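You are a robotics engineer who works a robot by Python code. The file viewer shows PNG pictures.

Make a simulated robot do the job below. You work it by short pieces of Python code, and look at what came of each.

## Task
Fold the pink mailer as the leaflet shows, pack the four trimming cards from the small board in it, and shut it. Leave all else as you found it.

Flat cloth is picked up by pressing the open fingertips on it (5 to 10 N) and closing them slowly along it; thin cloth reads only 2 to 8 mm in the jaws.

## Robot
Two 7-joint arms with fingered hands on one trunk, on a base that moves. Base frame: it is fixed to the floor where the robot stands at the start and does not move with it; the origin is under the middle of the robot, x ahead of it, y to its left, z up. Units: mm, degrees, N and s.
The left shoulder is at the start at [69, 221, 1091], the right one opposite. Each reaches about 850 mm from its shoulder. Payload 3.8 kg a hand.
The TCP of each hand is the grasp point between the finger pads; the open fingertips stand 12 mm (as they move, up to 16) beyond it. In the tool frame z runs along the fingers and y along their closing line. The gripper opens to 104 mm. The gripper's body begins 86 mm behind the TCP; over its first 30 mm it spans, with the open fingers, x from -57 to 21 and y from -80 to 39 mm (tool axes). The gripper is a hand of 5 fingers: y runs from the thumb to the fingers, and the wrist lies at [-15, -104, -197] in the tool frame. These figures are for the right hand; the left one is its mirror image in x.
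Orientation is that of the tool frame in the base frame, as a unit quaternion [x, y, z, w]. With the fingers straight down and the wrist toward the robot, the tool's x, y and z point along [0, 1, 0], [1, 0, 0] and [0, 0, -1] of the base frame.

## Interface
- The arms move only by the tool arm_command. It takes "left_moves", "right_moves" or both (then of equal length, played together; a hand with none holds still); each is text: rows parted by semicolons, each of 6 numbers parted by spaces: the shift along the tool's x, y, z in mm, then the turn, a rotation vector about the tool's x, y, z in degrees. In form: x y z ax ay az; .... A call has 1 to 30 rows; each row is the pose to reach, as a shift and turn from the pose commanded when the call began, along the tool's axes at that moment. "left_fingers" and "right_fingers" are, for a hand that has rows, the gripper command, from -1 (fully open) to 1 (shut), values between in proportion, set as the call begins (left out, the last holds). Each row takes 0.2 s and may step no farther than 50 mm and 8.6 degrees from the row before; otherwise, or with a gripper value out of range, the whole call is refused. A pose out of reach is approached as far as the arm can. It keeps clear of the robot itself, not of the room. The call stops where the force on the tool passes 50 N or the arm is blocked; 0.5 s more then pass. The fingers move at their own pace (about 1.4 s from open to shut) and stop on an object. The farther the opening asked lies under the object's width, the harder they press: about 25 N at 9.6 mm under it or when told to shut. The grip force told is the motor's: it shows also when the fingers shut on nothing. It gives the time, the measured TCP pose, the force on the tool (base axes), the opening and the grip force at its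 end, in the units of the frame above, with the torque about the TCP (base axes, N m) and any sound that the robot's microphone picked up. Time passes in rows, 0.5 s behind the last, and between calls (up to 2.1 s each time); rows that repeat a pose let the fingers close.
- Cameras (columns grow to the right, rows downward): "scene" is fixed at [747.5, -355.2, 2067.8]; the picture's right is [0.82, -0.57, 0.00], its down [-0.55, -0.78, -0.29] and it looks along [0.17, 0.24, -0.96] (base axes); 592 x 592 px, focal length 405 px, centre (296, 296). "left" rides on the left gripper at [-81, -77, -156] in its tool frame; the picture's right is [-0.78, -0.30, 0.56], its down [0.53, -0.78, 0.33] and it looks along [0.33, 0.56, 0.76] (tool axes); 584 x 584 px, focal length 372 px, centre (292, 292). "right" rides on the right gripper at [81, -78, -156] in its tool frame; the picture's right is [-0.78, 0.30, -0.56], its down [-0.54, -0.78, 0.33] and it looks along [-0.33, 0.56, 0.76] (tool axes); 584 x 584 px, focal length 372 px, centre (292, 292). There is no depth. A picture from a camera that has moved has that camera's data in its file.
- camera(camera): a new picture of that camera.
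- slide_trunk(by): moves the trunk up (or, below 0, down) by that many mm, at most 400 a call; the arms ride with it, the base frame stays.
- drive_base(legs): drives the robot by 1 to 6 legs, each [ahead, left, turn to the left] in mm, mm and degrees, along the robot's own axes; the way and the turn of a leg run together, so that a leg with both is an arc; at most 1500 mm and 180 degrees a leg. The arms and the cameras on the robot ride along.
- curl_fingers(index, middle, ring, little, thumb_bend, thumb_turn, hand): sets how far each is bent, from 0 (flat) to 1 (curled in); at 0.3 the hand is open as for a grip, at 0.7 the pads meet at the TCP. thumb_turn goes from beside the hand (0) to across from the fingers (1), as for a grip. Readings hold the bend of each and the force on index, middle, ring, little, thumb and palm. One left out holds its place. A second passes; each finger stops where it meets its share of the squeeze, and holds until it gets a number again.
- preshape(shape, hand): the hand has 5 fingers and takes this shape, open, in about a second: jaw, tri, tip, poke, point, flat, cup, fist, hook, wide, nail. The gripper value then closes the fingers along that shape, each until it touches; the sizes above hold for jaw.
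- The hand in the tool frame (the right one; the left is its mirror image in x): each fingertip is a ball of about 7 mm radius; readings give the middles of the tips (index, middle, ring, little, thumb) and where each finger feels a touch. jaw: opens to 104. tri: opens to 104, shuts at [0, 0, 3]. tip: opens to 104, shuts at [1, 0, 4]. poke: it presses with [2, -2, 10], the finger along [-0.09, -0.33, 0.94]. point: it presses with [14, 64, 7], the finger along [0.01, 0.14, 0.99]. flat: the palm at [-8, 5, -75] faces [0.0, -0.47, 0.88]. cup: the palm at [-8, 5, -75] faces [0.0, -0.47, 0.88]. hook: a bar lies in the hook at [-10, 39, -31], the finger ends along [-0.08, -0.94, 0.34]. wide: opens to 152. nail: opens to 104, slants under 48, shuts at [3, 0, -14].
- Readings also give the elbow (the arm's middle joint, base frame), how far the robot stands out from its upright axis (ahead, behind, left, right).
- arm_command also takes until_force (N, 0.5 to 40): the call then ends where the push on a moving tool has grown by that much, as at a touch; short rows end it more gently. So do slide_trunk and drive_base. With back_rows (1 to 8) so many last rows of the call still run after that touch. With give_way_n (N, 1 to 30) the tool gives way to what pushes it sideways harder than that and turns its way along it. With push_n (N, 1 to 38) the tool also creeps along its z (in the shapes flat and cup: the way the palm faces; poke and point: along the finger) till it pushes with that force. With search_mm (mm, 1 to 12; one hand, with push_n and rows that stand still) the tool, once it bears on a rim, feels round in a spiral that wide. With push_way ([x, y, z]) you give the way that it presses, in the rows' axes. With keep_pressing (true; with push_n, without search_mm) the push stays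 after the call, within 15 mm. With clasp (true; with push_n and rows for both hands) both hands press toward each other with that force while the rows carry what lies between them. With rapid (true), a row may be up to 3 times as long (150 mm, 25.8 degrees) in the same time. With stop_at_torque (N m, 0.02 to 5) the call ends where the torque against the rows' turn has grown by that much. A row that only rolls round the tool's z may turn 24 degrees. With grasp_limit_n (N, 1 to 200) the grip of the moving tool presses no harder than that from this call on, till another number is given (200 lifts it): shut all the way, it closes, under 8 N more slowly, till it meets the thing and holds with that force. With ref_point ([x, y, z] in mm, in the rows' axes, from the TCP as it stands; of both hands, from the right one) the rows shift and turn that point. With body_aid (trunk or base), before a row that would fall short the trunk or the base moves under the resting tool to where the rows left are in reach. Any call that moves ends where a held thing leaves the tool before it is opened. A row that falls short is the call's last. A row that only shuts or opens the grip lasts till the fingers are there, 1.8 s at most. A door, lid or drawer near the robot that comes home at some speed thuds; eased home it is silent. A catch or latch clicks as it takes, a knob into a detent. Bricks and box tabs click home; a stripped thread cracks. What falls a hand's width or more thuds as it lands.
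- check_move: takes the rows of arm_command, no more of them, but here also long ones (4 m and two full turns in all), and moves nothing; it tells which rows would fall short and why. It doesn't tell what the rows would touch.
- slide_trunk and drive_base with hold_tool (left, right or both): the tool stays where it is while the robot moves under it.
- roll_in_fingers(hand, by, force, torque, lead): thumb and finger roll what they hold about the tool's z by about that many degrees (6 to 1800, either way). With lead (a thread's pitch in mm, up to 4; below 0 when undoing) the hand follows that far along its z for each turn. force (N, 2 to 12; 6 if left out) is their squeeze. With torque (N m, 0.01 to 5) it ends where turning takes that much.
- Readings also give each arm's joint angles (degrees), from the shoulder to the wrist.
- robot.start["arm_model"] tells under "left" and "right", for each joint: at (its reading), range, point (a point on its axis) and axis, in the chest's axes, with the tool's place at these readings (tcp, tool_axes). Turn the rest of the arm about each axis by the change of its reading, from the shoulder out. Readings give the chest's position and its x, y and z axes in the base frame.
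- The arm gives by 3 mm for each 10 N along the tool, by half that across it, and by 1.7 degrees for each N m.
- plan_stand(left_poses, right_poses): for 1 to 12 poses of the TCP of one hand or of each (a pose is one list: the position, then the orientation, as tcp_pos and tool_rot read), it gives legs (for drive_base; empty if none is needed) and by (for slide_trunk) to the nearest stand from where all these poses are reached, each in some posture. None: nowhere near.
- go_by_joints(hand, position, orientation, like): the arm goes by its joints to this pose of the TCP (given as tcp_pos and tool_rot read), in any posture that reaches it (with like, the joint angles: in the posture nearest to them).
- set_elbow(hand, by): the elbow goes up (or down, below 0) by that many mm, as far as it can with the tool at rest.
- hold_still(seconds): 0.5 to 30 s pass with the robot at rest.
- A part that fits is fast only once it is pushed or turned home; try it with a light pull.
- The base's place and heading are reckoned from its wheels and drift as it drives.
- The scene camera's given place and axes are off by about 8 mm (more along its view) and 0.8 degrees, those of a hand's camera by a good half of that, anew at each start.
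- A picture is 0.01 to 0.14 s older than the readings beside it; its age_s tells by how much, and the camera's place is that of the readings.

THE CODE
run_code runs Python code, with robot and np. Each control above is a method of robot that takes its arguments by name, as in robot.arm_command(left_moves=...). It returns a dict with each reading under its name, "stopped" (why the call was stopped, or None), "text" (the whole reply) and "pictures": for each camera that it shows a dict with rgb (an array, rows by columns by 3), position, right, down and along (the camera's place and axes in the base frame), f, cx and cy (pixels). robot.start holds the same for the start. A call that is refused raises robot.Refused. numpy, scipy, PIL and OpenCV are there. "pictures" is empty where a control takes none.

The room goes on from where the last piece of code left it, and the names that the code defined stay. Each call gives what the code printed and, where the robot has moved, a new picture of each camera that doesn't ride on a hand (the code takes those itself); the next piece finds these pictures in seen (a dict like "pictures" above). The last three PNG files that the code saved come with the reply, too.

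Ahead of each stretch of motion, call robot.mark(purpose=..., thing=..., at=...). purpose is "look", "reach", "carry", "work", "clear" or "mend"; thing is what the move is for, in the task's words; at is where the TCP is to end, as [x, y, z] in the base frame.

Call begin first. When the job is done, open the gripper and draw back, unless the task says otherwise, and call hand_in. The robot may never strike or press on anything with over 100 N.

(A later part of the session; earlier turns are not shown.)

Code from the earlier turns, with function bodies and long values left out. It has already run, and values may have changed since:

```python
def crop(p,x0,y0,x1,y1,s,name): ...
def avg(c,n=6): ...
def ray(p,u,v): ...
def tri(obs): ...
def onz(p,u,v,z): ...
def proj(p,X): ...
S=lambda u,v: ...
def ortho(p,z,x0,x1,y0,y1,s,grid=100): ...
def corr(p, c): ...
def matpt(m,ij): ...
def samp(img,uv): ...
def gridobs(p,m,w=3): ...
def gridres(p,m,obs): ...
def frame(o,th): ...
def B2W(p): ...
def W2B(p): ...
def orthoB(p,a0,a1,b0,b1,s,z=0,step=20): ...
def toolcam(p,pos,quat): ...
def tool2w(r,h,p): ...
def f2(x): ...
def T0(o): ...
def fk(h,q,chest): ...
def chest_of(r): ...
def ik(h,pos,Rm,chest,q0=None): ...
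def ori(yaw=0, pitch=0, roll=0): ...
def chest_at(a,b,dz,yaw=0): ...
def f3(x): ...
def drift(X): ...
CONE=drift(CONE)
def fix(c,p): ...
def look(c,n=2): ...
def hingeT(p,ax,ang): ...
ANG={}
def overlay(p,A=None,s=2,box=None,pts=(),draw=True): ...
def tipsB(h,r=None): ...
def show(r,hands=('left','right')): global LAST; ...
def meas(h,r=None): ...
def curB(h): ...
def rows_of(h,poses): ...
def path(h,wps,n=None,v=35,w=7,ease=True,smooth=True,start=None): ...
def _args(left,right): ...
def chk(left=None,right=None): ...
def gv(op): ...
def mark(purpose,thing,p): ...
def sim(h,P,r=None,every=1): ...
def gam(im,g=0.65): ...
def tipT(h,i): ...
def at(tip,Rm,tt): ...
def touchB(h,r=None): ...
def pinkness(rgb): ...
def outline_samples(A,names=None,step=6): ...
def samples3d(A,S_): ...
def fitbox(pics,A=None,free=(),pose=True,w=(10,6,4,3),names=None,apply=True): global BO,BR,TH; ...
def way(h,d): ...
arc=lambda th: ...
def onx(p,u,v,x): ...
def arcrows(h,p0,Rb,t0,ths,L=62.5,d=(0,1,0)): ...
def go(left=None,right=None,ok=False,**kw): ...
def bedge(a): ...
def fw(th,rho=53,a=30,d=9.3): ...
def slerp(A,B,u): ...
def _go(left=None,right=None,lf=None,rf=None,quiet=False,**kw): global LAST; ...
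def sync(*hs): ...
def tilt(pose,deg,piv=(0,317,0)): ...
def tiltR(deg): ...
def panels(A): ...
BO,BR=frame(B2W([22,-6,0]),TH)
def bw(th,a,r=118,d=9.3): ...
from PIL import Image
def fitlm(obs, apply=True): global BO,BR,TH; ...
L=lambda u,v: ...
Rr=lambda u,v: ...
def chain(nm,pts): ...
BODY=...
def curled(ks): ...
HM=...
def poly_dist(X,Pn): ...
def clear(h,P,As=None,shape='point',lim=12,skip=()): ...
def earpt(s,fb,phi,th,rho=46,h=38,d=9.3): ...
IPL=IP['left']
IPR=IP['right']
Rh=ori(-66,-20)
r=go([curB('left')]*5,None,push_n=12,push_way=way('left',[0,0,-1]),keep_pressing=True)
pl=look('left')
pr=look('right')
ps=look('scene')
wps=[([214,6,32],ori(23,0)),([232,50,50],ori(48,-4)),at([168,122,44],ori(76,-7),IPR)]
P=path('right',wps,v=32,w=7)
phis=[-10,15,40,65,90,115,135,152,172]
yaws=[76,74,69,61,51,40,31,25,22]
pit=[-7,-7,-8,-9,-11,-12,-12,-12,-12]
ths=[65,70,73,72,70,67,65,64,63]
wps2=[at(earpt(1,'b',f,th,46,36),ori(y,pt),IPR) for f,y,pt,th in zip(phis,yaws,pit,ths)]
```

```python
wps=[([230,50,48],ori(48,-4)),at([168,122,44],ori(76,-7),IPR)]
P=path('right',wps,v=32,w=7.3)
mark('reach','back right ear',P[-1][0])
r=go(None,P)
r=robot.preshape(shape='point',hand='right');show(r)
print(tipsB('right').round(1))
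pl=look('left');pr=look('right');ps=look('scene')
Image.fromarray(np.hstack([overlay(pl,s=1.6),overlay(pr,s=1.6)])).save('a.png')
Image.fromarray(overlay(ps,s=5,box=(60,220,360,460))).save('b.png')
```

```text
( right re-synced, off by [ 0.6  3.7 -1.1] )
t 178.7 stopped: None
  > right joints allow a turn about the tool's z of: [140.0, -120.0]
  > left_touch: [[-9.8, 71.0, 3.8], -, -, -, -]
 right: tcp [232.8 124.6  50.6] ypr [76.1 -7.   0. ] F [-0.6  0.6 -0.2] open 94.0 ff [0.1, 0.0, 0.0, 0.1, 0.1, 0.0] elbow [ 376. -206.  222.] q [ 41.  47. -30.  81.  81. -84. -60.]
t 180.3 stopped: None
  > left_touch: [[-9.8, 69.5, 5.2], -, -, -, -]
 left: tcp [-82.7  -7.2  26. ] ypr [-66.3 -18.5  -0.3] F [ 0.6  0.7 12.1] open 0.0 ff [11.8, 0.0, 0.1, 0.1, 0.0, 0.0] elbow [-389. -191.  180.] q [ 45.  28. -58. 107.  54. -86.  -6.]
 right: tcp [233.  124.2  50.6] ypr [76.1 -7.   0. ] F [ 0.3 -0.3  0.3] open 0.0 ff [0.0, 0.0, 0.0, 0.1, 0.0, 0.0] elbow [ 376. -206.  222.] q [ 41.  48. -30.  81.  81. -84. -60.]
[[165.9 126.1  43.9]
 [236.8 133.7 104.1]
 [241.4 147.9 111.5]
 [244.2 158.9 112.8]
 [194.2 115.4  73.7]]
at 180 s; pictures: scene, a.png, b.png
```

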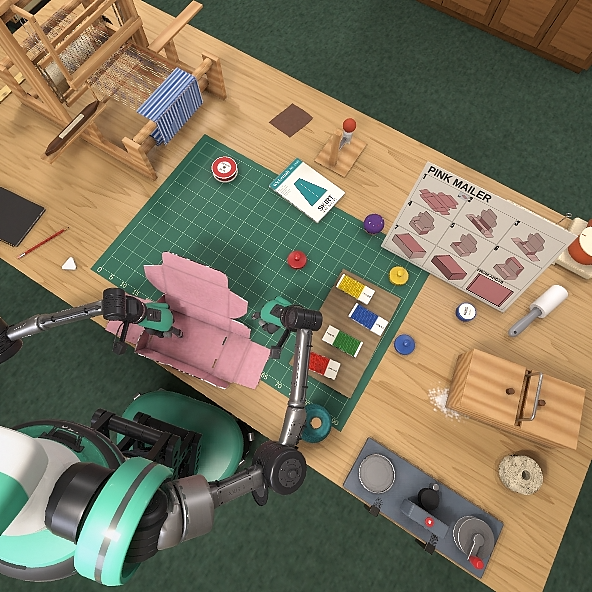

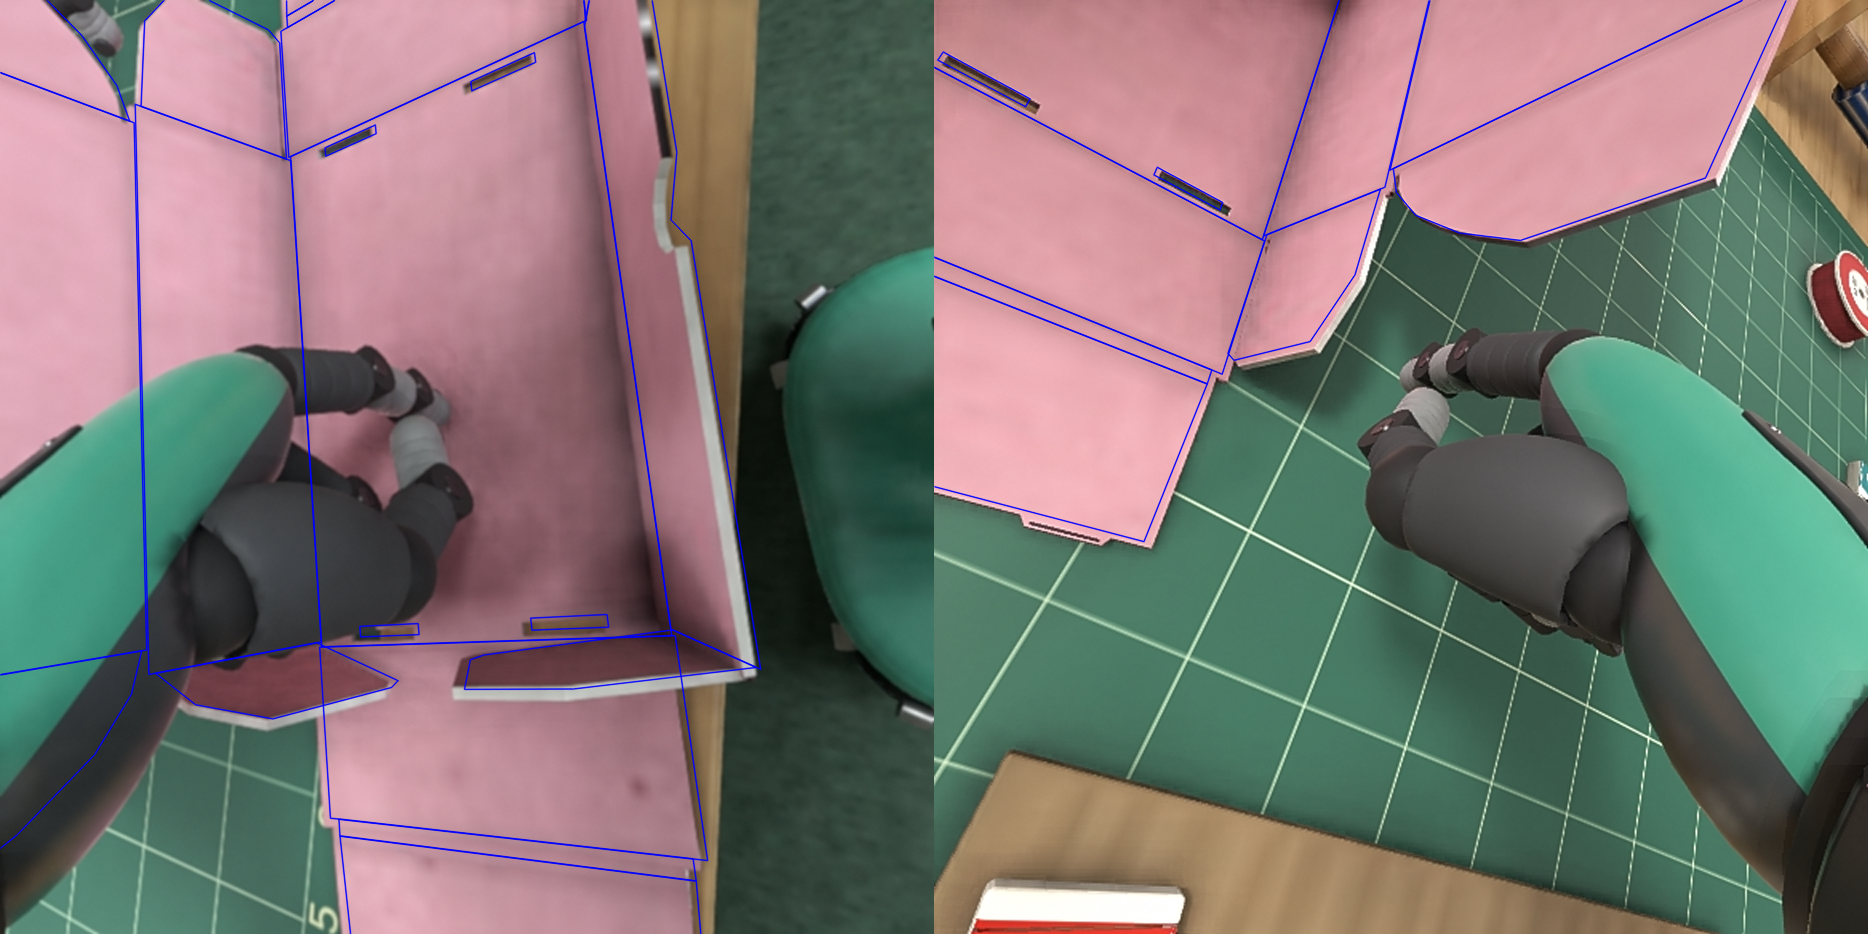

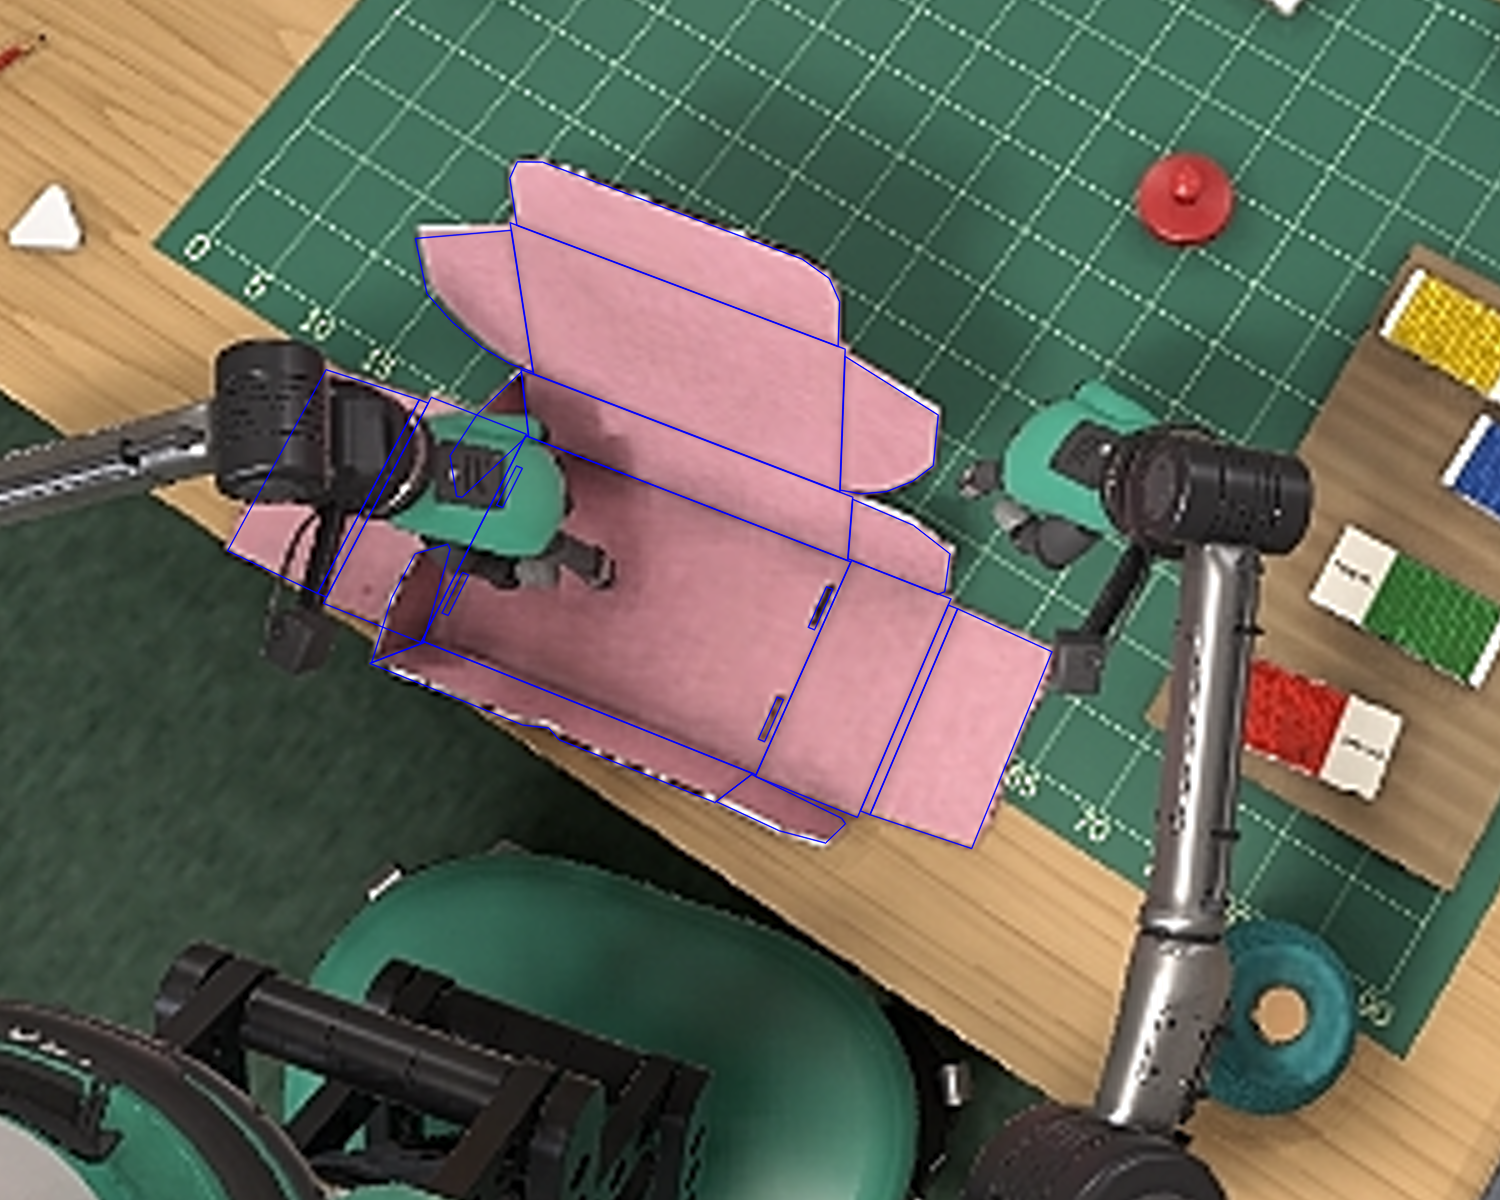

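```python
phis=[-8,15,40,65,90,115,135,152,170];ths=[65,69,72,72,70,67,65,64,64]
wps2=[at(earpt(1,'b',f,th,46,36)+[1,1.5,0],ori(y,pt),IPR) for f,y,pt,th in zip(phis,yaws,pit,ths)]
P=path('right',wps2,v=22,w=6.5);print(len(P));t=chk(None,P)
assert 'every row is in reach' in t
mark('work','back right ear',P[-1][0])
r=go(None,P)
print(tipsB('right')[0].round(1),touchB('right'))
pl=look('left');pr=look('right');ps=look('scene')
A=dict(ANG,back=63,ebR=165)
Image.fromarray(np.hstack([overlay(pl,A,s=1.6),overlay(pr,A,s=1.6)])).save('a.png')
Image.fromarray(overlay(ps,A,s=5,box=(60,220,360,460))).save('b.png')
```

```text
14
check: every row is in reach
right fingertips at the last pose, as now bent (base frame): [[737.0, 7.0, 923.0], [721.0, -57.0, 989.0], [734.0, -66.0, 996.0], [744.0, -73.0, 998.0], [718.0, -13.0, 955.0]]
t 183.6 stopped: None
  > right joints allow a turn about the tool's z of: [50.0, -200.0]
  > left_touch: [[-10.9, 68.5, 5.8], -, -, -, -]
  > right_touch: [[11.0, 68.8, 4.6], -, -, -, -]
 right: tcp [98.5 15.9 53.6] ypr [ 21.9 -12.2  -0.1] F [ 0.3 -0.8 -0.3] open 96.0 ff [0.7, 0.0, 0.1, 0.0, 0.0, 0.0] elbow [ 372. -245.  185.] q [ 26.  47. -34. 124.  42. -86.  29.]
[62.8 68.2 41.1] [[63.6, 73.3, 34.5], None, None, None, None]
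at 184 s; pictures: scene, a.png, b.png
```

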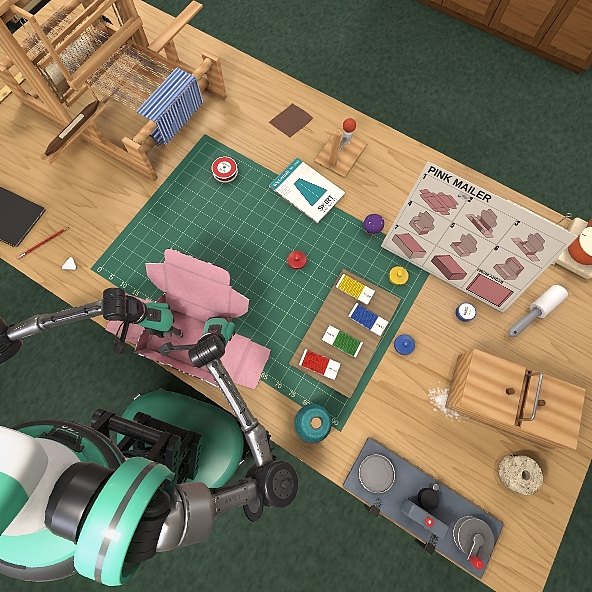

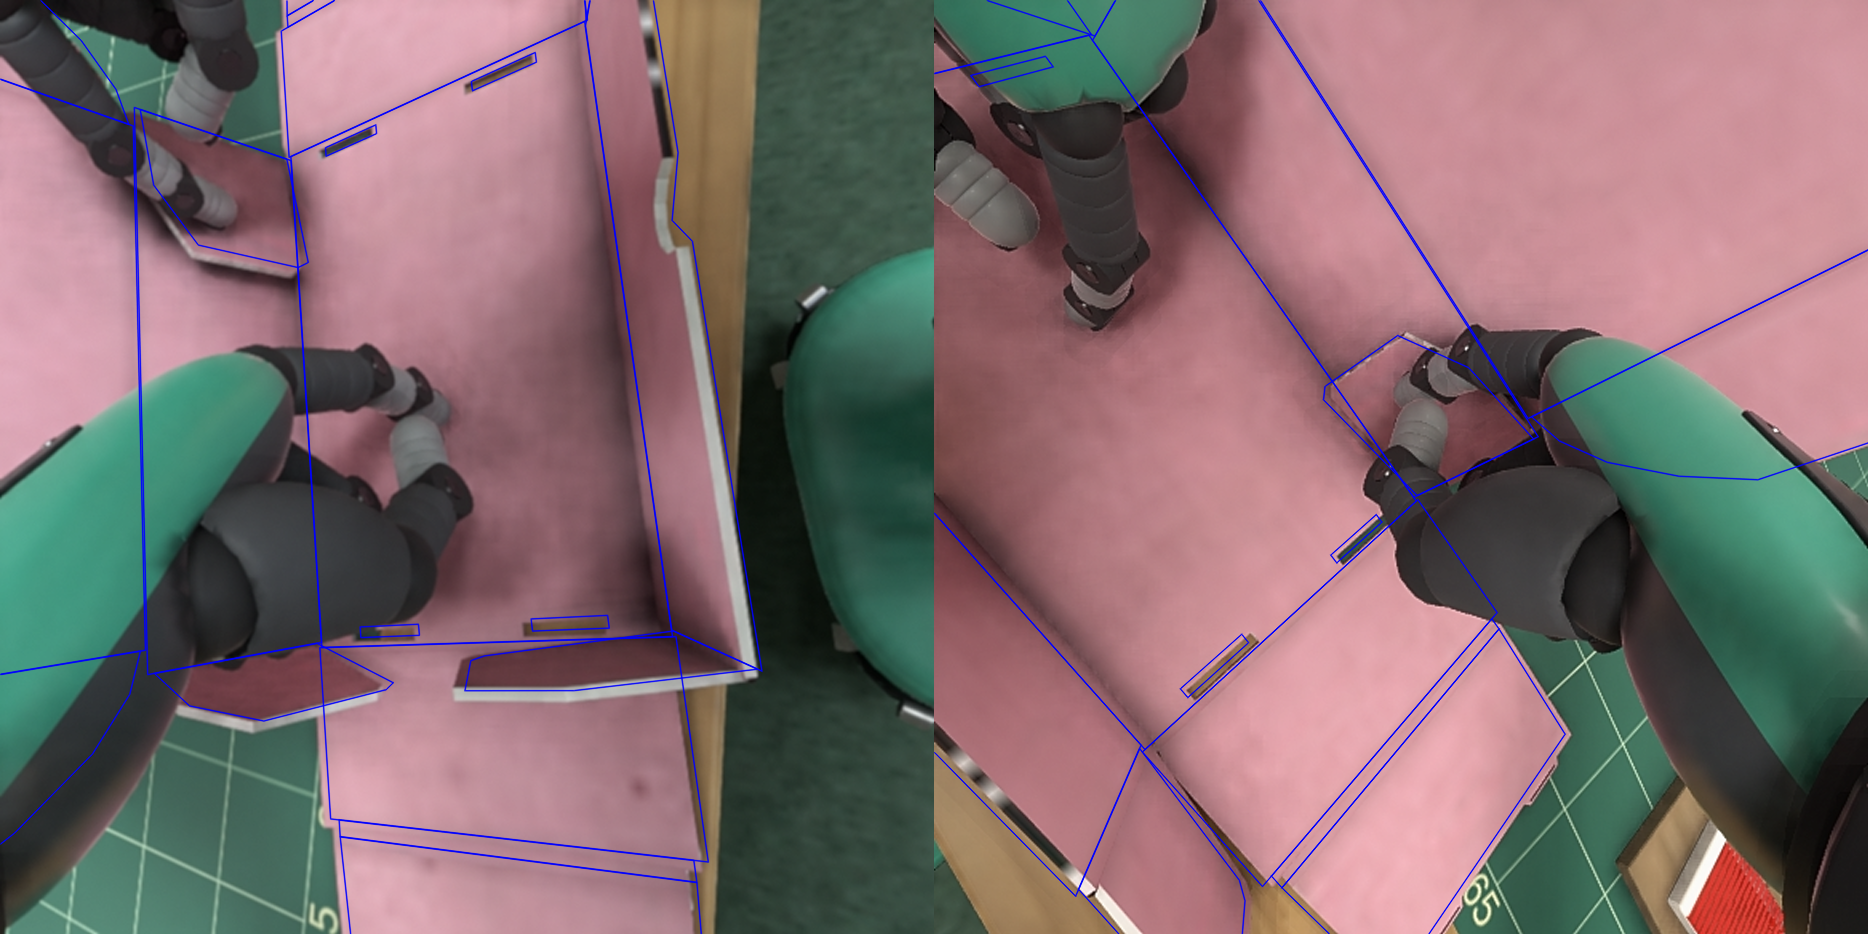

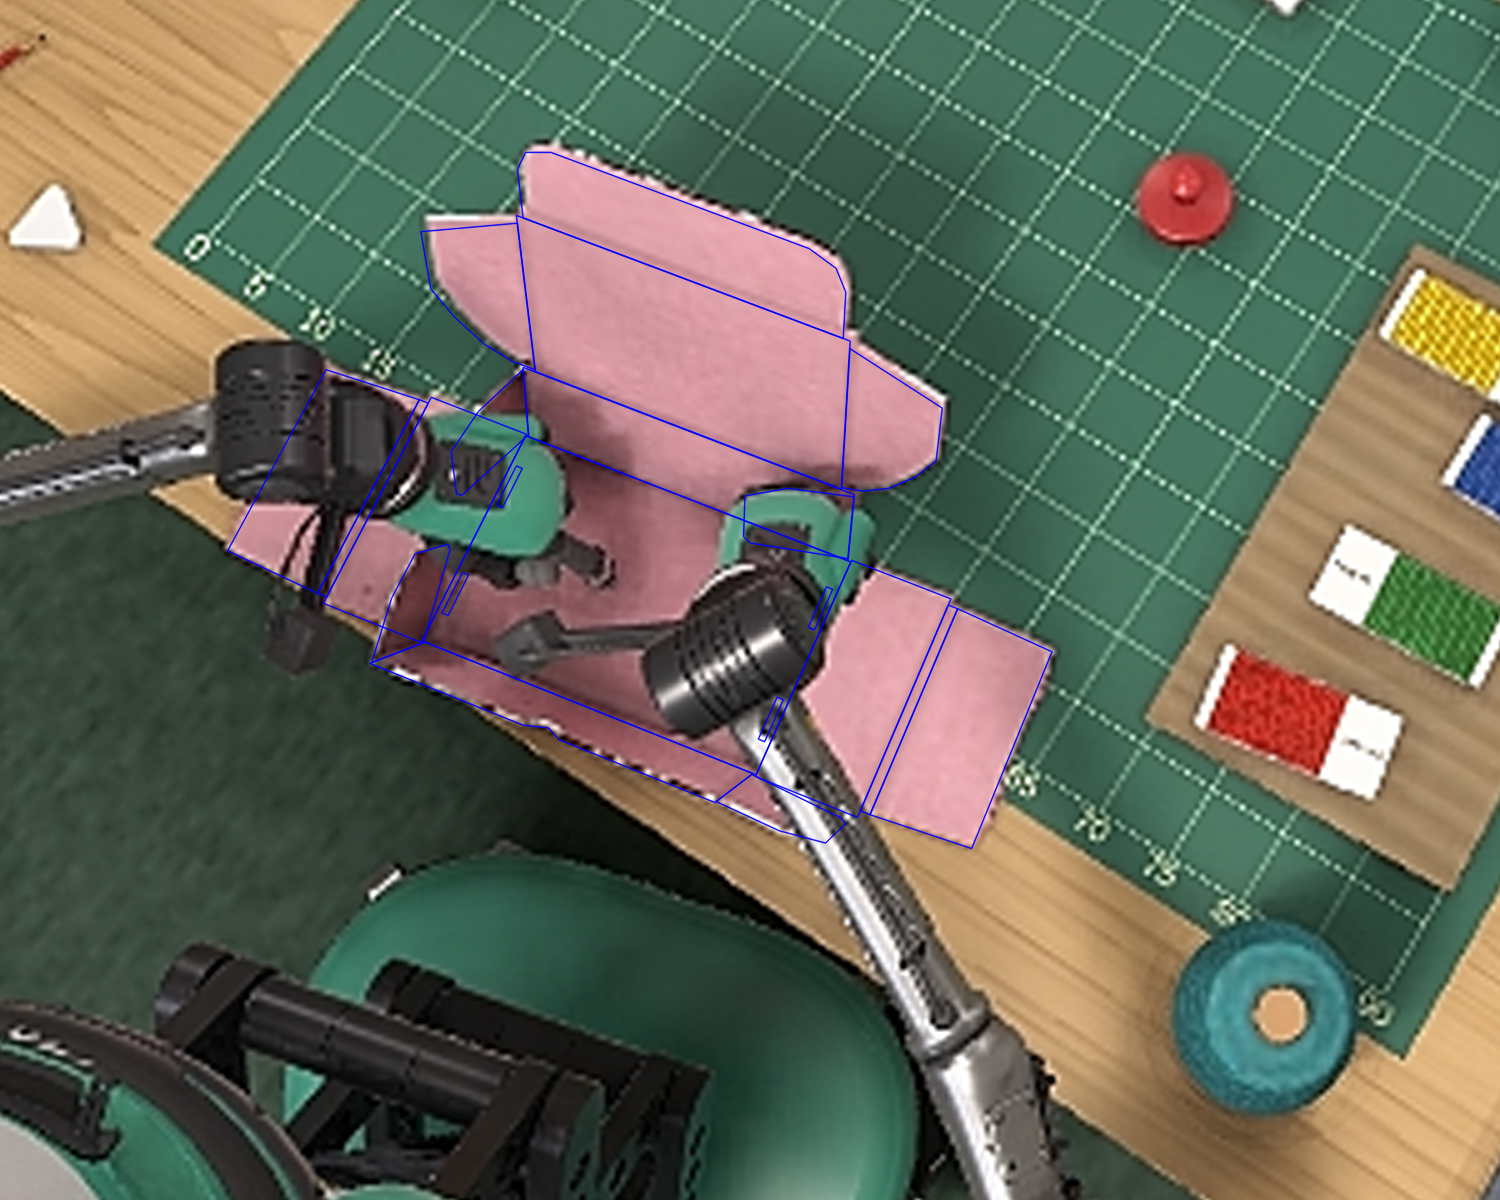

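```python
ANG.update(back=62,ebR=88)
wps=[at(earpt(1,'b',140,63,47,40),ori(29,-13),IPR),at(earpt(1,'b',100,63,50,48),ori(40,-14),IPR),
     at([140,8,72],ori(52,-15),IPR),at([153,-60,76],ori(64,-15),IPR),at([155,-108,68],ori(72,-14),IPR),at(earpt(1,'f',-27,67,47,42),ori(76,-13),IPR)]
P=path('right',wps,v=30,w=6.5);print(len(P))
clear('right',P);chk(None,P);sim('right',P,every=2)
phis=[-8,22,50,75,100,125,148,170];wps2=[];As=[]
for f,th,pt,y in zip(phis,[69,74,76,75,72,69,67,66],[-12,-10,-10,-10,-11,-12,-13,-14],[76,76,74,72,70,66,62,58]):
    wps2.append(at(earpt(1,'f',f,th,46,36)+[1,1.5,0],ori(y,pt),IPR));As.append(dict(ANG,front=th,efR=f))
clear('right',wps2,As);sim('right',wps2)
```

```text
11
1 [110.   7.  62.] low idxT 43 ['ebR:curl 9']
2 [125.   5.  71.] low idxT 50 []
3 [144.   6.  78.] low idxT 57 ['ebR:idxT 5']
4 [166.   4.  83.] low idxT 62 ['ebR:idxT -4']
5 [189. -10.  87.] low idxT 65 []
6 [203. -31.  90.] low idxT 68 []
7 [212. -61.  92.] low idxT 70 []
8 [216. -92.  91.] low idxT 69 []
9 [ 218. -113.   83.] low idxT 62 []
10 [ 214. -113.   67.] low idxT 47 ['efR:idxT 10']
11 [ 206. -111.   41.] low idxT 21 ['efR:idx 8']
check: every row is in reach
right fingertips at the last pose, as now bent (base frame): [[629.0, -160.0, 911.0], [670.0, -205.0, 981.0], [684.0, -201.0, 986.0], [695.0, -197.0, 991.0], [633.0, -186.0, 942.0]]
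1 [110.   7.  62.] 0.0 [ 24.  50. -32. 126.  47. -85.  24.] elbow [ 386. -253.  195.] d 335
3 [144.   6.  78.] 0.0 [ 23.  56. -27. 125.  58. -83.  11.] elbow [ 408. -263.  219.] d 339
5 [189. -10.  87.] 0.0 [ 17.  66. -19. 125.  72. -78.  -7.] elbow [ 437. -289.  255.] d 339
7 [212. -61.  92.] 0.0 [-10.  70.   7. 132.  80. -78. -22.] elbow [ 452. -339.  271.] d 306
9 [ 218. -113.   83.] 0.0 [-28.  59.  24. 140.  79. -85. -36.] elbow [ 434. -395.  236.] d 271
11 [ 206. -111.   41.] 0.0 [-27.  59.  14. 136.  74. -79. -41.] elbow [ 432. -393.  232.] d 287
1 [214. -94.  41.] low idxT 22 ['efR:idx -9']
2 [216. -68.  48.] low idxT 31 ['efR:idx -7']
3 [206. -49.  53.] low idxT 36 ['efR:idx -5']
4 [190. -40.  57.] low idxT 40 ['efR:idx -3']
5 [170. -40.  61.] low idxT 43 ['efR:idx -1']
6 [149. -50.  62.] low idxT 43 ['efR:idxT 1']
7 [133. -66.  60.] low idxT 40 ['efR:idxT 3']
8 [122. -85.  55.] low idxT 34 ['front:th 8', 'efR:idxT 4']
1 [214. -94.  41.] 0.0 [ 25.  95. -48. 133.  93. -48. -41.] elbow [ 468. -330.  383.] d 306
2 [216. -68.  48.] 0.0 [ 27.  92. -46. 128.  97. -51. -45.] elbow [ 467. -323.  368.] d 328
3 [206. -49.  53.] 0.0 [ 29.  87. -45. 125.  94. -55. -40.] elbow [ 465. -311.  347.] d 338
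4 [190. -40.  57.] 0.0 [ 31.  83. -45. 125.  90. -58. -34.] elbow [ 461. -301.  329.] d 339
5 [170. -40.  61.] 0.0 [ 33.  79. -45. 127.  85. -61. -26.] elbow [ 456. -290.  314.] d 331
6 [149. -50.  62.] 0.0 [ 33.  76. -46. 131.  78. -63. -16.] elbow [ 452. -284.  304.] d 314
7 [133. -66.  60.] 0.0 [ 32.  75. -47. 135.  72. -64.  -6.] elbow [ 450. -282.  297.] d 295
8 [122. -85.  55.] 0.0 [ 31.  74. -48. 139.  66. -65.   3.] elbow [ 449. -283.  293.] d 277
at 184 s; pictures: scene
```

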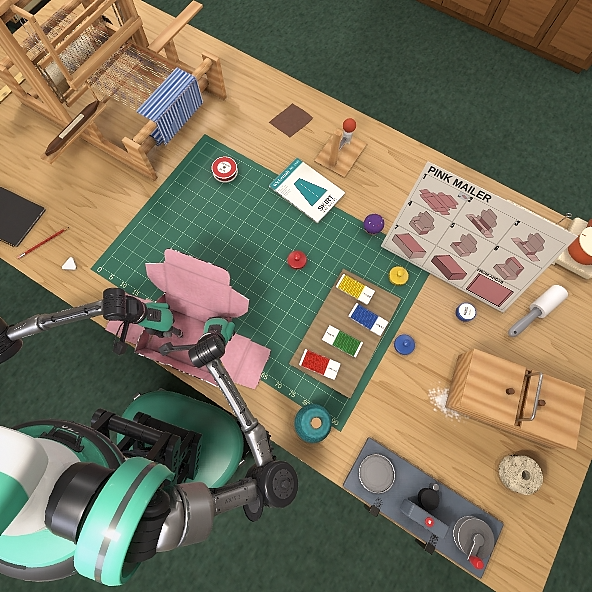

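```python
mark('reach','front right ear',P[-1][0])
r=go(None,P)
P=path('right',wps2,v=17,w=6.5);print(len(P));t=chk(None,P)
assert 'every row is in reach' in t
mark('work','front right ear',P[-1][0])
r=go(None,P)
print(tipsB('right')[0].round(1),touchB('right'))
pl=look('left');pr=look('right');ps=look('scene')
A=dict(ANG,front=65,efR=167)
Image.fromarray(np.hstack([overlay(pl,A,s=1.6),overlay(pr,A,s=1.6)])).save('a.png')
Image.fromarray(overlay(ps,A,s=5,box=(60,220,360,460))).save('b.png')
```

```text
t 186.7 stopped: None
  > right joints allow a turn about the tool's z of: [20.0, -190.0]
  > left_touch: [[-9.8, 69.4, 5.0], -, -, -, -]
 right: tcp [ 205.  -112.8   41.9] ypr [ 75.6 -12.8  -0.1] F [ 1.  -0.3  0. ] open 0.0 ff [0.0, 0.1, 0.0, 0.1, 0.0, 0.1] elbow [ 465. -324.  415.] q [  4. 102. -30. 137.  93. -42. -36.]
12
check: every row is in reach
right fingertips at the last pose, as now bent (base frame): [[624.0, -68.0, 923.0], [649.0, -122.0, 995.0], [664.0, -122.0, 1000.0], [676.0, -122.0, 1005.0], [620.0, -93.0, 955.0]]
t 189.6 stopped: None
  > right joints allow a turn about the tool's z of: [20.0, -200.0]
  > left_touch: [[-9.8, 69.5, 4.3], -, -, -, -]
  > right_touch: [[19.0, 62.3, 1.8], -, -, -, -]
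 right: tcp [122.2 -84.9  55.8] ypr [ 57.7 -13.6  -0.3] F [-0.   0.1  0.7] open 0.0 ff [0.7, 0.0, 0.1, 0.0, 0.0, 0.1] elbow [ 442. -299.  257.] q [ 15.  69. -31. 139.  63. -71.   0.]
[ 61.5 -63.8  40.3] [[61.2, -68.8, 39.3], None, None, None, None]
at 190 s; pictures: scene, a.png, b.png
```

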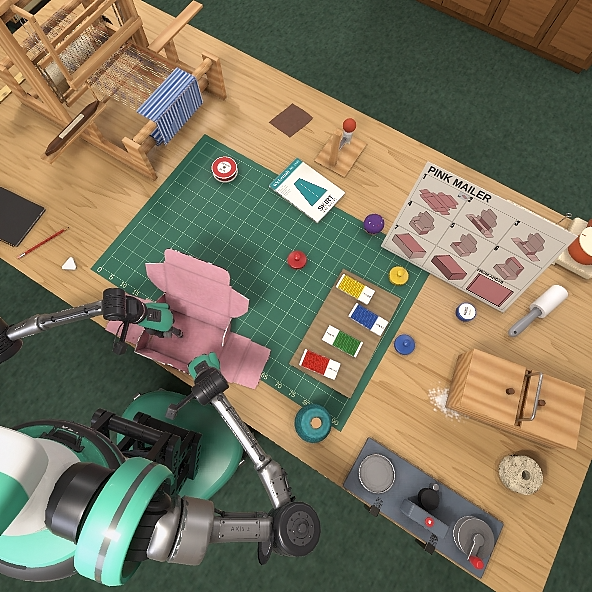

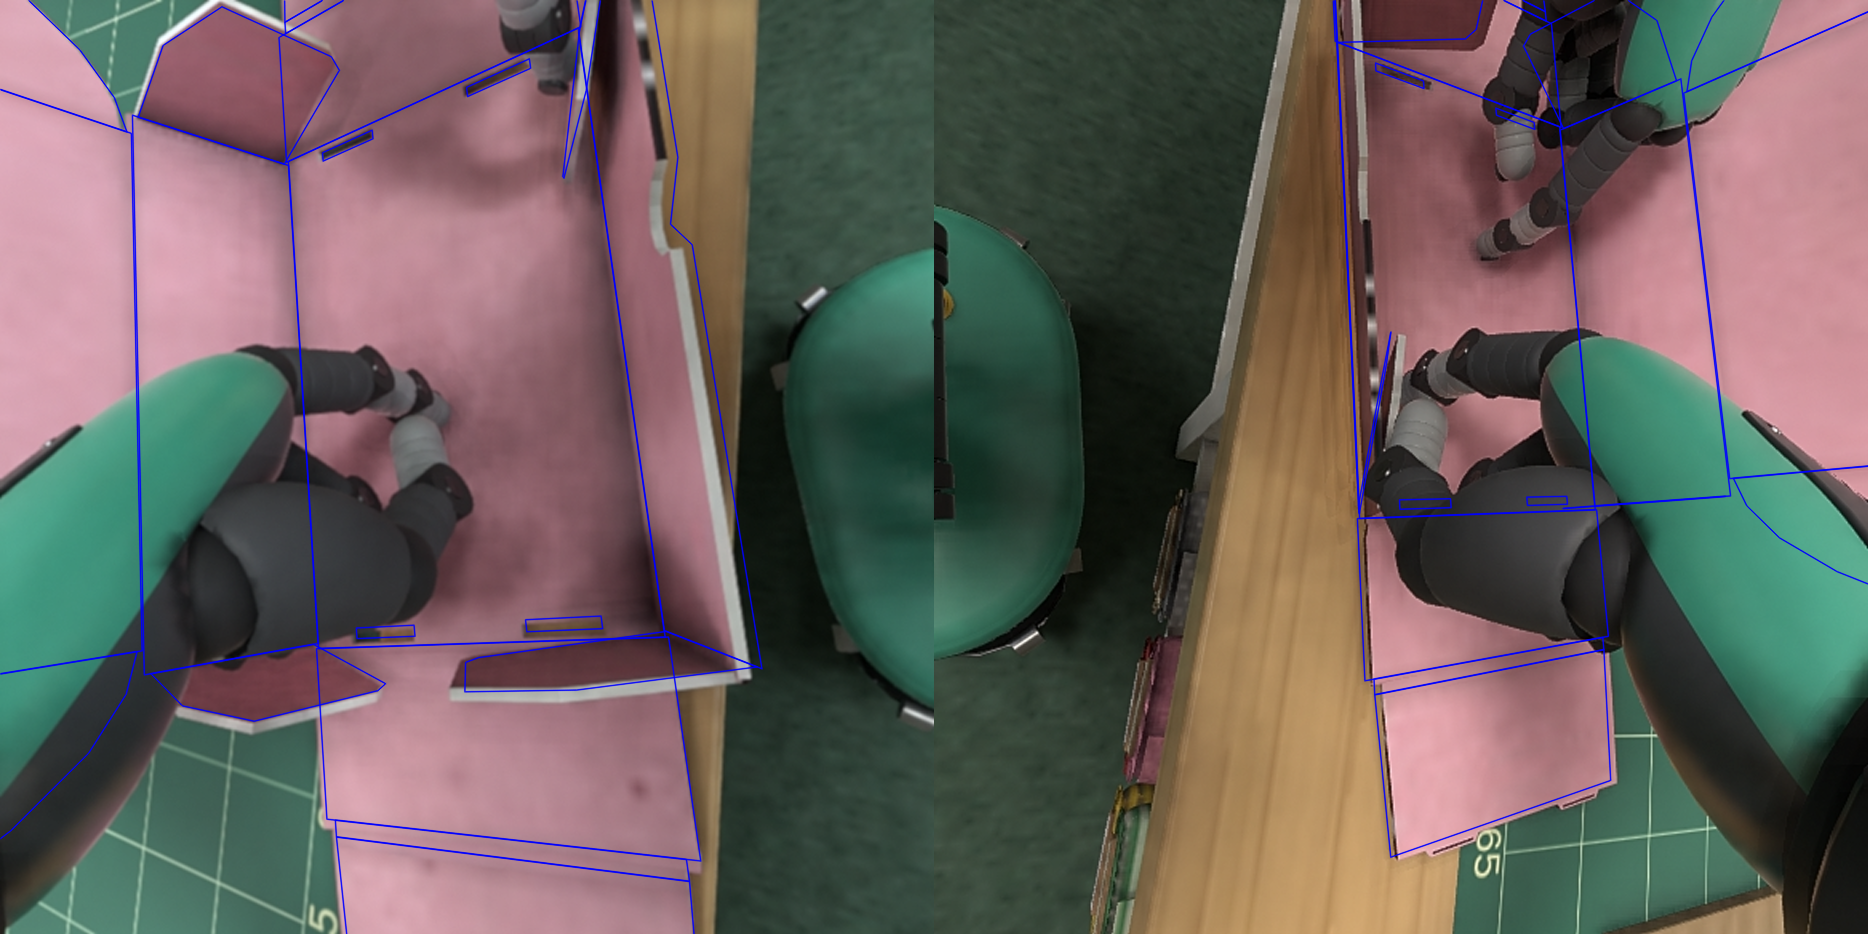

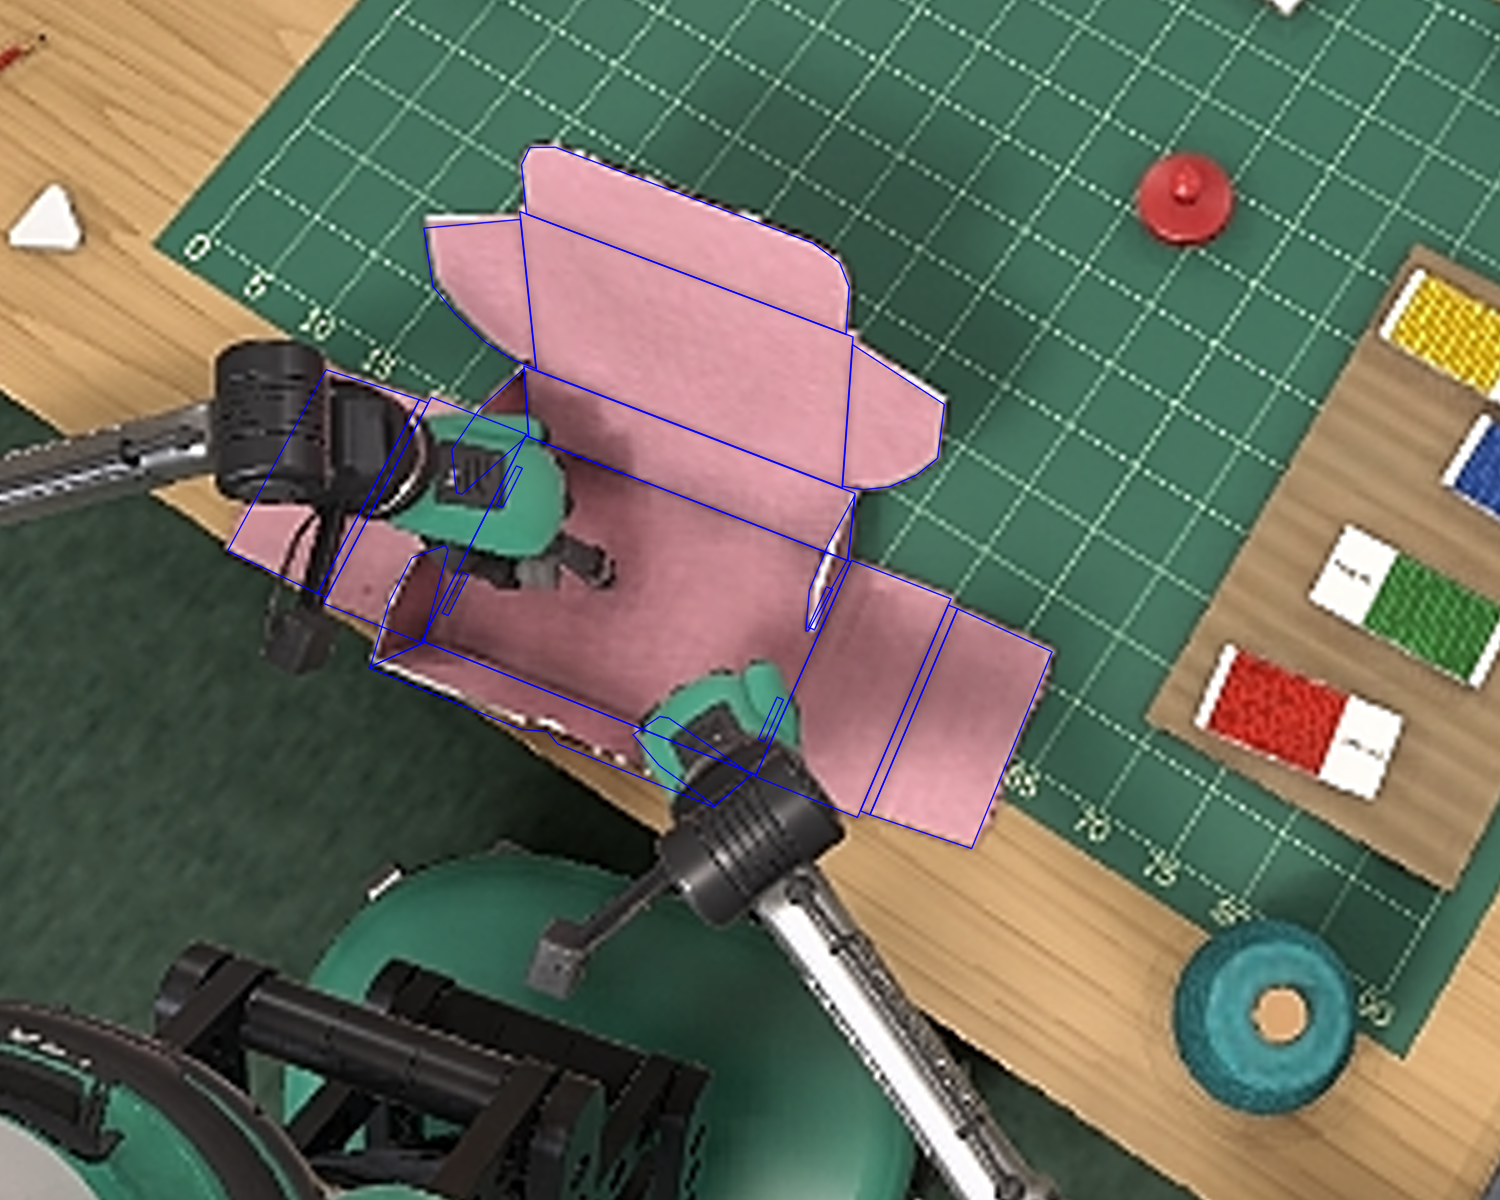

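```python
ANG.update(front=69,efR=86,ebR=87)
print('chalk',W2B(onz(ps,69,264,BO[2])).round(),'pencil',W2B(onz(ps,68,228,BO[2])).round(),W2B(onz(ps,18,258,BO[2])).round())
def fingerchain(k,bend):
    # right-hand model of finger k (0 index..3 little) by its bend
    x0=[10,-10,-28,-45][k];x1=np.interp(bend,[0,0.3,0.7,1],[[11,6,6,6],[-10,-11,-11,-10],[-32,-28,-27,-24],[-52,-43,-42,-37]][k]);dz=[0,0,-3,-14][k]
    B=[0,0.3,0.5,0.7,1]
    pip=(np.interp(bend,B,[62,53,44,34,20]),np.interp(bend,B,[-53,-40,-34,-31,-32]))
    dip=(np.interp(bend,B,[80,58,39,20,-3]),np.interp(bend,B,[-40,-17,-11,-11,-35]))
    tip=(np.interp(bend,B,[96,59,33,7,-9]),np.interp(bend,B,[-26,3,8,4,-53]))
    return chain('f%d'%k,[((x0,24,-72+dz*0.6),12),((x0*0.5+x1*0.5,pip[0],pip[1]+dz*0.8),10),((x1,dip[0],dip[1]+dz),8),((x1,tip[0],tip[1]+dz),7)])
def thumbchain(op):
    y=-(op/2+7.5);return chain('th',[((15,-35,-85),17),((8,-22+0.55*y,-48),13),((3,-10+0.85*y,-20),10),((0,y,3),7.5)])
def grip(op,nf=4):
    b=0.7-0.4*op/104;o=list(BODY)+thumbchain(op)
    for k in range(4): o+=fingerchain(k,b if k<nf else 1)
    return o
def handgap(PL,PR,ML,MR):
    TL=np.array([m[1] for m in ML])*[-1,1,1];rl=np.array([m[2] for m in ML]);TR=np.array([m[1] for m in MR]);rr=np.array([m[2] for m in MR]);o=[]
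    for (p,A_),(q,B_) in zip(PL,PR):
        D=np.linalg.norm((p+TL@A_.T)[:,None]-(q+TR@B_.T)[None],axis=2)-rl[:,None]-rr[None];i,j=np.unravel_index(D.argmin(),D.shape);o.append(f'{ML[i][0]}-{MR[j][0]} {D[i,j]:.0f}')
    print('hands:',o)
wps=[at(earpt(1,'f',140,68,46,38),ori(54,-14),IPR),at(earpt(1,'f',110,68,47,41),ori(48,-14),IPR),at(earpt(1,'f',84,68,50,46),ori(41,-13),IPR),
     at([112,-30,84],ori(32,-11),IPR),at([70,-20,90],ori(17,-8),IPR),([38,-78,94],ori(3,-4))]
P=path('right',wps,v=26,w=6.5);print(len(P));clear('right',P);chk(None,P);sim('right',P,every=3)
handgap([curB('left')]*len(P),P,HM['point'],HM['point'])
G=[P[-1],([29,-78,70],ori(0,-3)),([28,-76,48],ori(0,-2))]
clear('right',G[:1],shape=grip(104,2));clear('right',G[1:],shape=grip(60,2));clear('right',[([28,-68,48],ori(0,-2))],dict(ANG,front=90),shape=grip(2,2))
handgap([curB('left')]*3,G,HM['point'],grip(104,2))
```

```text
chalk [-447.   84.    0.] pencil [-514.  191.    0.] [-604.   44.    0.]
11
1 [132. -72.  63.] low idxT 42 ['efR:th 12']
2 [147. -69.  69.] low idxT 48 []
3 [164. -72.  73.] low idxT 52 ['efR:idxT -7']
4 [170. -76.  79.] low idxT 59 ['efR:idxT 1']
5 [159. -75.  95.] low idxT 77 ['efR:idxT 11']
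6 [142. -75.  98.] low idxT 81 []
7 [118. -75.  99.] low idxT 83 []
8 [ 95. -76.  99.] low idxT 85 []
9 [ 75. -76.  98.] low idxT 86 []
10 [ 56. -77.  96.] low idxT 85 []
11 [ 38. -78.  94.] low idxT 84 []
check: right hand would fall short: row 6, 7, 8, 9, 10, 11 (row 6: joint 4 at its end (1 is at the shoulder); short by 18.0 mm and 6.0 degrees; the last pose is in reach with the trunk moved by 50.0 mm; with body_aid the robot looks for a place from which the rows are in reach)
right fingertips at the last pose, as now bent (base frame): [[642.0, -6.0, 972.0], [602.0, -65.0, 1034.0], [609.0, -78.0, 1039.0], [616.0, -88.0, 1044.0], [614.0, -21.0, 1001.0]]
1 [132. -72.  63.] 0.0 [ 16.  69. -29. 137.  65. -72.   2.] elbow [ 442. -296.  263.] d 284
4 [170. -76.  79.] 0.0 [ 10.  89. -25. 141.  68. -57.  19.] elbow [ 467. -319.  358.] d 263
7 [118. -75.  99.] 13.8 [ 54.  77. -65. 144.  56. -71.  50.] elbow [ 450. -268.  322.] d 250
10 [ 56. -77.  96.] 14.4 [ 68.  57. -83. 144.  42. -89.  81.] elbow [ 399. -183.  298.] d 250
11 [ 38. -78.  94.] 9.6 [ 67.  52. -84. 144.  37. -95.  88.] elbow [ 379. -166.  284.] d 250
hands: ['idx-idx 88', 'idx-idxT 100', 'idx-idxT 118', 'idx-idxT 128', 'idx-idxT 124', 'idx-idxT 113', 'idx-idxT 96', 'idx-idxT 80', 'camT-camT 63', 'camT-camT 47', 'camT-camT 34']
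1 [ 38. -78.  94.] low f0T 80 []
1 [ 29 -78  70] low f0T 54 []
2 [ 28 -76  48] low f0T 32 []
1 [ 28 -68  48] low f0T 37 ['front:f0T -1']
hands: ['camT-camT 34', 'camT-camT 15', 'camT-camT 9']
at 190 s; pictures: scene
```

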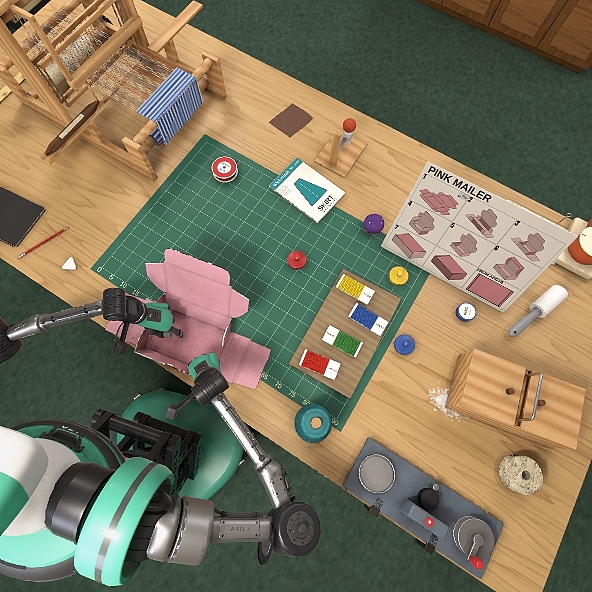

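```python
wR=[at(earpt(1,'f',140,68,46,38),ori(55,-15),IPR),at(earpt(1,'f',110,68,47,41),ori(50,-17),IPR),at(earpt(1,'f',84,68,52,45),ori(44,-18),IPR),
     at([112,-16,78],ori(35,-19),IPR),at([68,-8,78],ori(19,-17),IPR),([38,-68,96],ori(4,-12))]
PR=path('right',wR,n=17)
p0,R0_=curB('left')
wL=[(p0+[0,0,35],R0_),at([-70,0,84],ori(-72,-14),IPL),at([-150,-5,92],ori(-80,-4),IPL),([-290,-5,72],ori(-88,10)),([-338,-5,46],ori(-90,18))]
PL=[(p0,R0_)]*3+path('left',wL,n=14)
clear('right',PR);clear('left',PL);handgap(PL,PR,HM['point'],HM['point'])
chk(PL,PR);sim('right',PR,every=4);sim('left',PL,every=4)
clear('right',PR[-1:],shape=grip(104,2))
```

```text
1 [129. -74.  62.] low idxT 40 ['efR:curl 10']
2 [138. -69.  68.] low idxT 45 []
3 [149. -66.  73.] low idxT 49 ['efR:idxT 10']
4 [161. -67.  76.] low idxT 52 ['efR:idxT -3']
5 [171. -70.  79.] low idxT 54 ['efR:idxT -0']
6 [170. -66.  87.] low idxT 61 ['efR:idxT 0']
7 [163. -59.  96.] low idxT 70 ['efR:idxT 7']
8 [154. -57.  98.] low idxT 72 []
9 [142. -57.  98.] low idxT 72 []
10 [128. -58.  97.] low idxT 72 []
11 [113. -59.  97.] low idxT 72 []
12 [ 99. -60.  96.] low idxT 72 []
13 [ 86. -62.  96.] low idxT 73 []
14 [ 73. -63.  96.] low idxT 74 []
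15 [ 61. -65.  96.] low idxT 75 []
16 [ 50. -66.  96.] low idxT 76 []
17 [ 38. -68.  96.] low idxT 77 []
1 [-86.  -9.  24.] low idxT -3 ['base:idxT -4', 'efL:th 10']
2 [-86.  -9.  24.] low idxT -3 ['base:idxT -4', 'efL:th 10']
3 [-86.  -9.  24.] low idxT -3 ['base:idxT -4', 'efL:th 10']
4 [-86.  -9.  44.] low idxT 16 []
5 [-86.  -9.  62.] low idxT 34 []
6 [-96.  -8.  79.] low idxT 54 []
7 [-117.   -6.   95.] low idxT 72 []
8 [-140.   -5.   99.] low idxT 79 []
9 [-165.   -3.   99.] low idxT 82 []
10 [-192.   -2.   98.] low idxT 85 []
11 [-219.   -2.   96.] low idxT 87 []
12 [-243.   -3.   91.] low idxT 87 []
13 [-266.   -4.   82.] low idxT 84 []
14 [-286.   -5.   73.] low idxT 79 []
15 [-305.   -5.   65.] low idxT 74 []
16 [-322.   -5.   56.] low idxT 68 []
17 [-338.   -5.   46.] low th 58 []
hands: ['idx-idx 86', 'idx-idx 92', 'idx-idx 102', 'idx-idx 111', 'idx-idx 122', 'idx-idx 131', 'idx-idx 146', 'idx-idx 163', 'idx-idx 179', 'idx-idx 196', 'idxT-idx 211', 'idxT-idx 225', 'idxT-idx 239', 'idxT-idx 252', 'idxT-idx 263', 'idxT-idxT 272', 'idxT-idxT 281']
check: every row is in reach
left fingertips at the last pose, as now bent (base frame): [[475.0, 242.0, 945.0], [449.0, 326.0, 979.0], [459.0, 337.0, 982.0], [469.0, 345.0, 987.0], [451.0, 272.0, 962.0]]
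right fingertips at the last pose, as now bent (base frame): [[648.0, -1.0, 965.0], [617.0, -55.0, 1036.0], [625.0, -67.0, 1041.0], [633.0, -77.0, 1046.0], [624.0, -14.0, 998.0]]
1 [129. -74.  62.] 0.0 [ 17.  68. -30. 137.  65. -74.   0.] elbow [ 438. -293.  257.] d 285
5 [171. -70.  79.] 0.0 [ 15.  77. -25. 137.  70. -73.   9.] elbow [ 456. -305.  300.] d 284
9 [142. -57.  98.] 0.0 [ 24.  65. -29. 137.  61. -86.  28.] elbow [ 432. -276.  254.] d 283
13 [ 86. -62.  96.] 0.0 [ 29.  52. -38. 140.  46. -98.  49.] elbow [ 390. -244.  207.] d 271
17 [ 38. -68.  96.] 0.0 [  32.   40.  -48.  140.   32. -108.   63.] elbow [ 343. -219.  175.] d 268
1 [-86.  -9.  24.] 0.0 [ 45.  28. -59. 107.  53. -87.  -6.] elbow [-387. -190.  182.] d 418
5 [-86.  -9.  62.] 0.0 [ 48.  27. -56. 109.  56. -92.  -5.] elbow [-387. -180.  192.] d 408
9 [-165.   -3.   99.] 0.0 [ 42.  43. -43. 116.  73. -86. -24.] elbow [-458. -227.  211.] d 380
13 [-266.   -4.   82.] 0.0 [ 25.  58. -25. 108.  99. -77. -60.] elbow [-510. -302.  228.] d 413
17 [-338.   -5.   46.] 0.0 [ 18.  57. -18.  89. 113. -85. -87.] elbow [-509. -319.  218.] d 484
1 [ 38. -68.  96.] low f0T 74 []
at 190 s; pictures: scene
```

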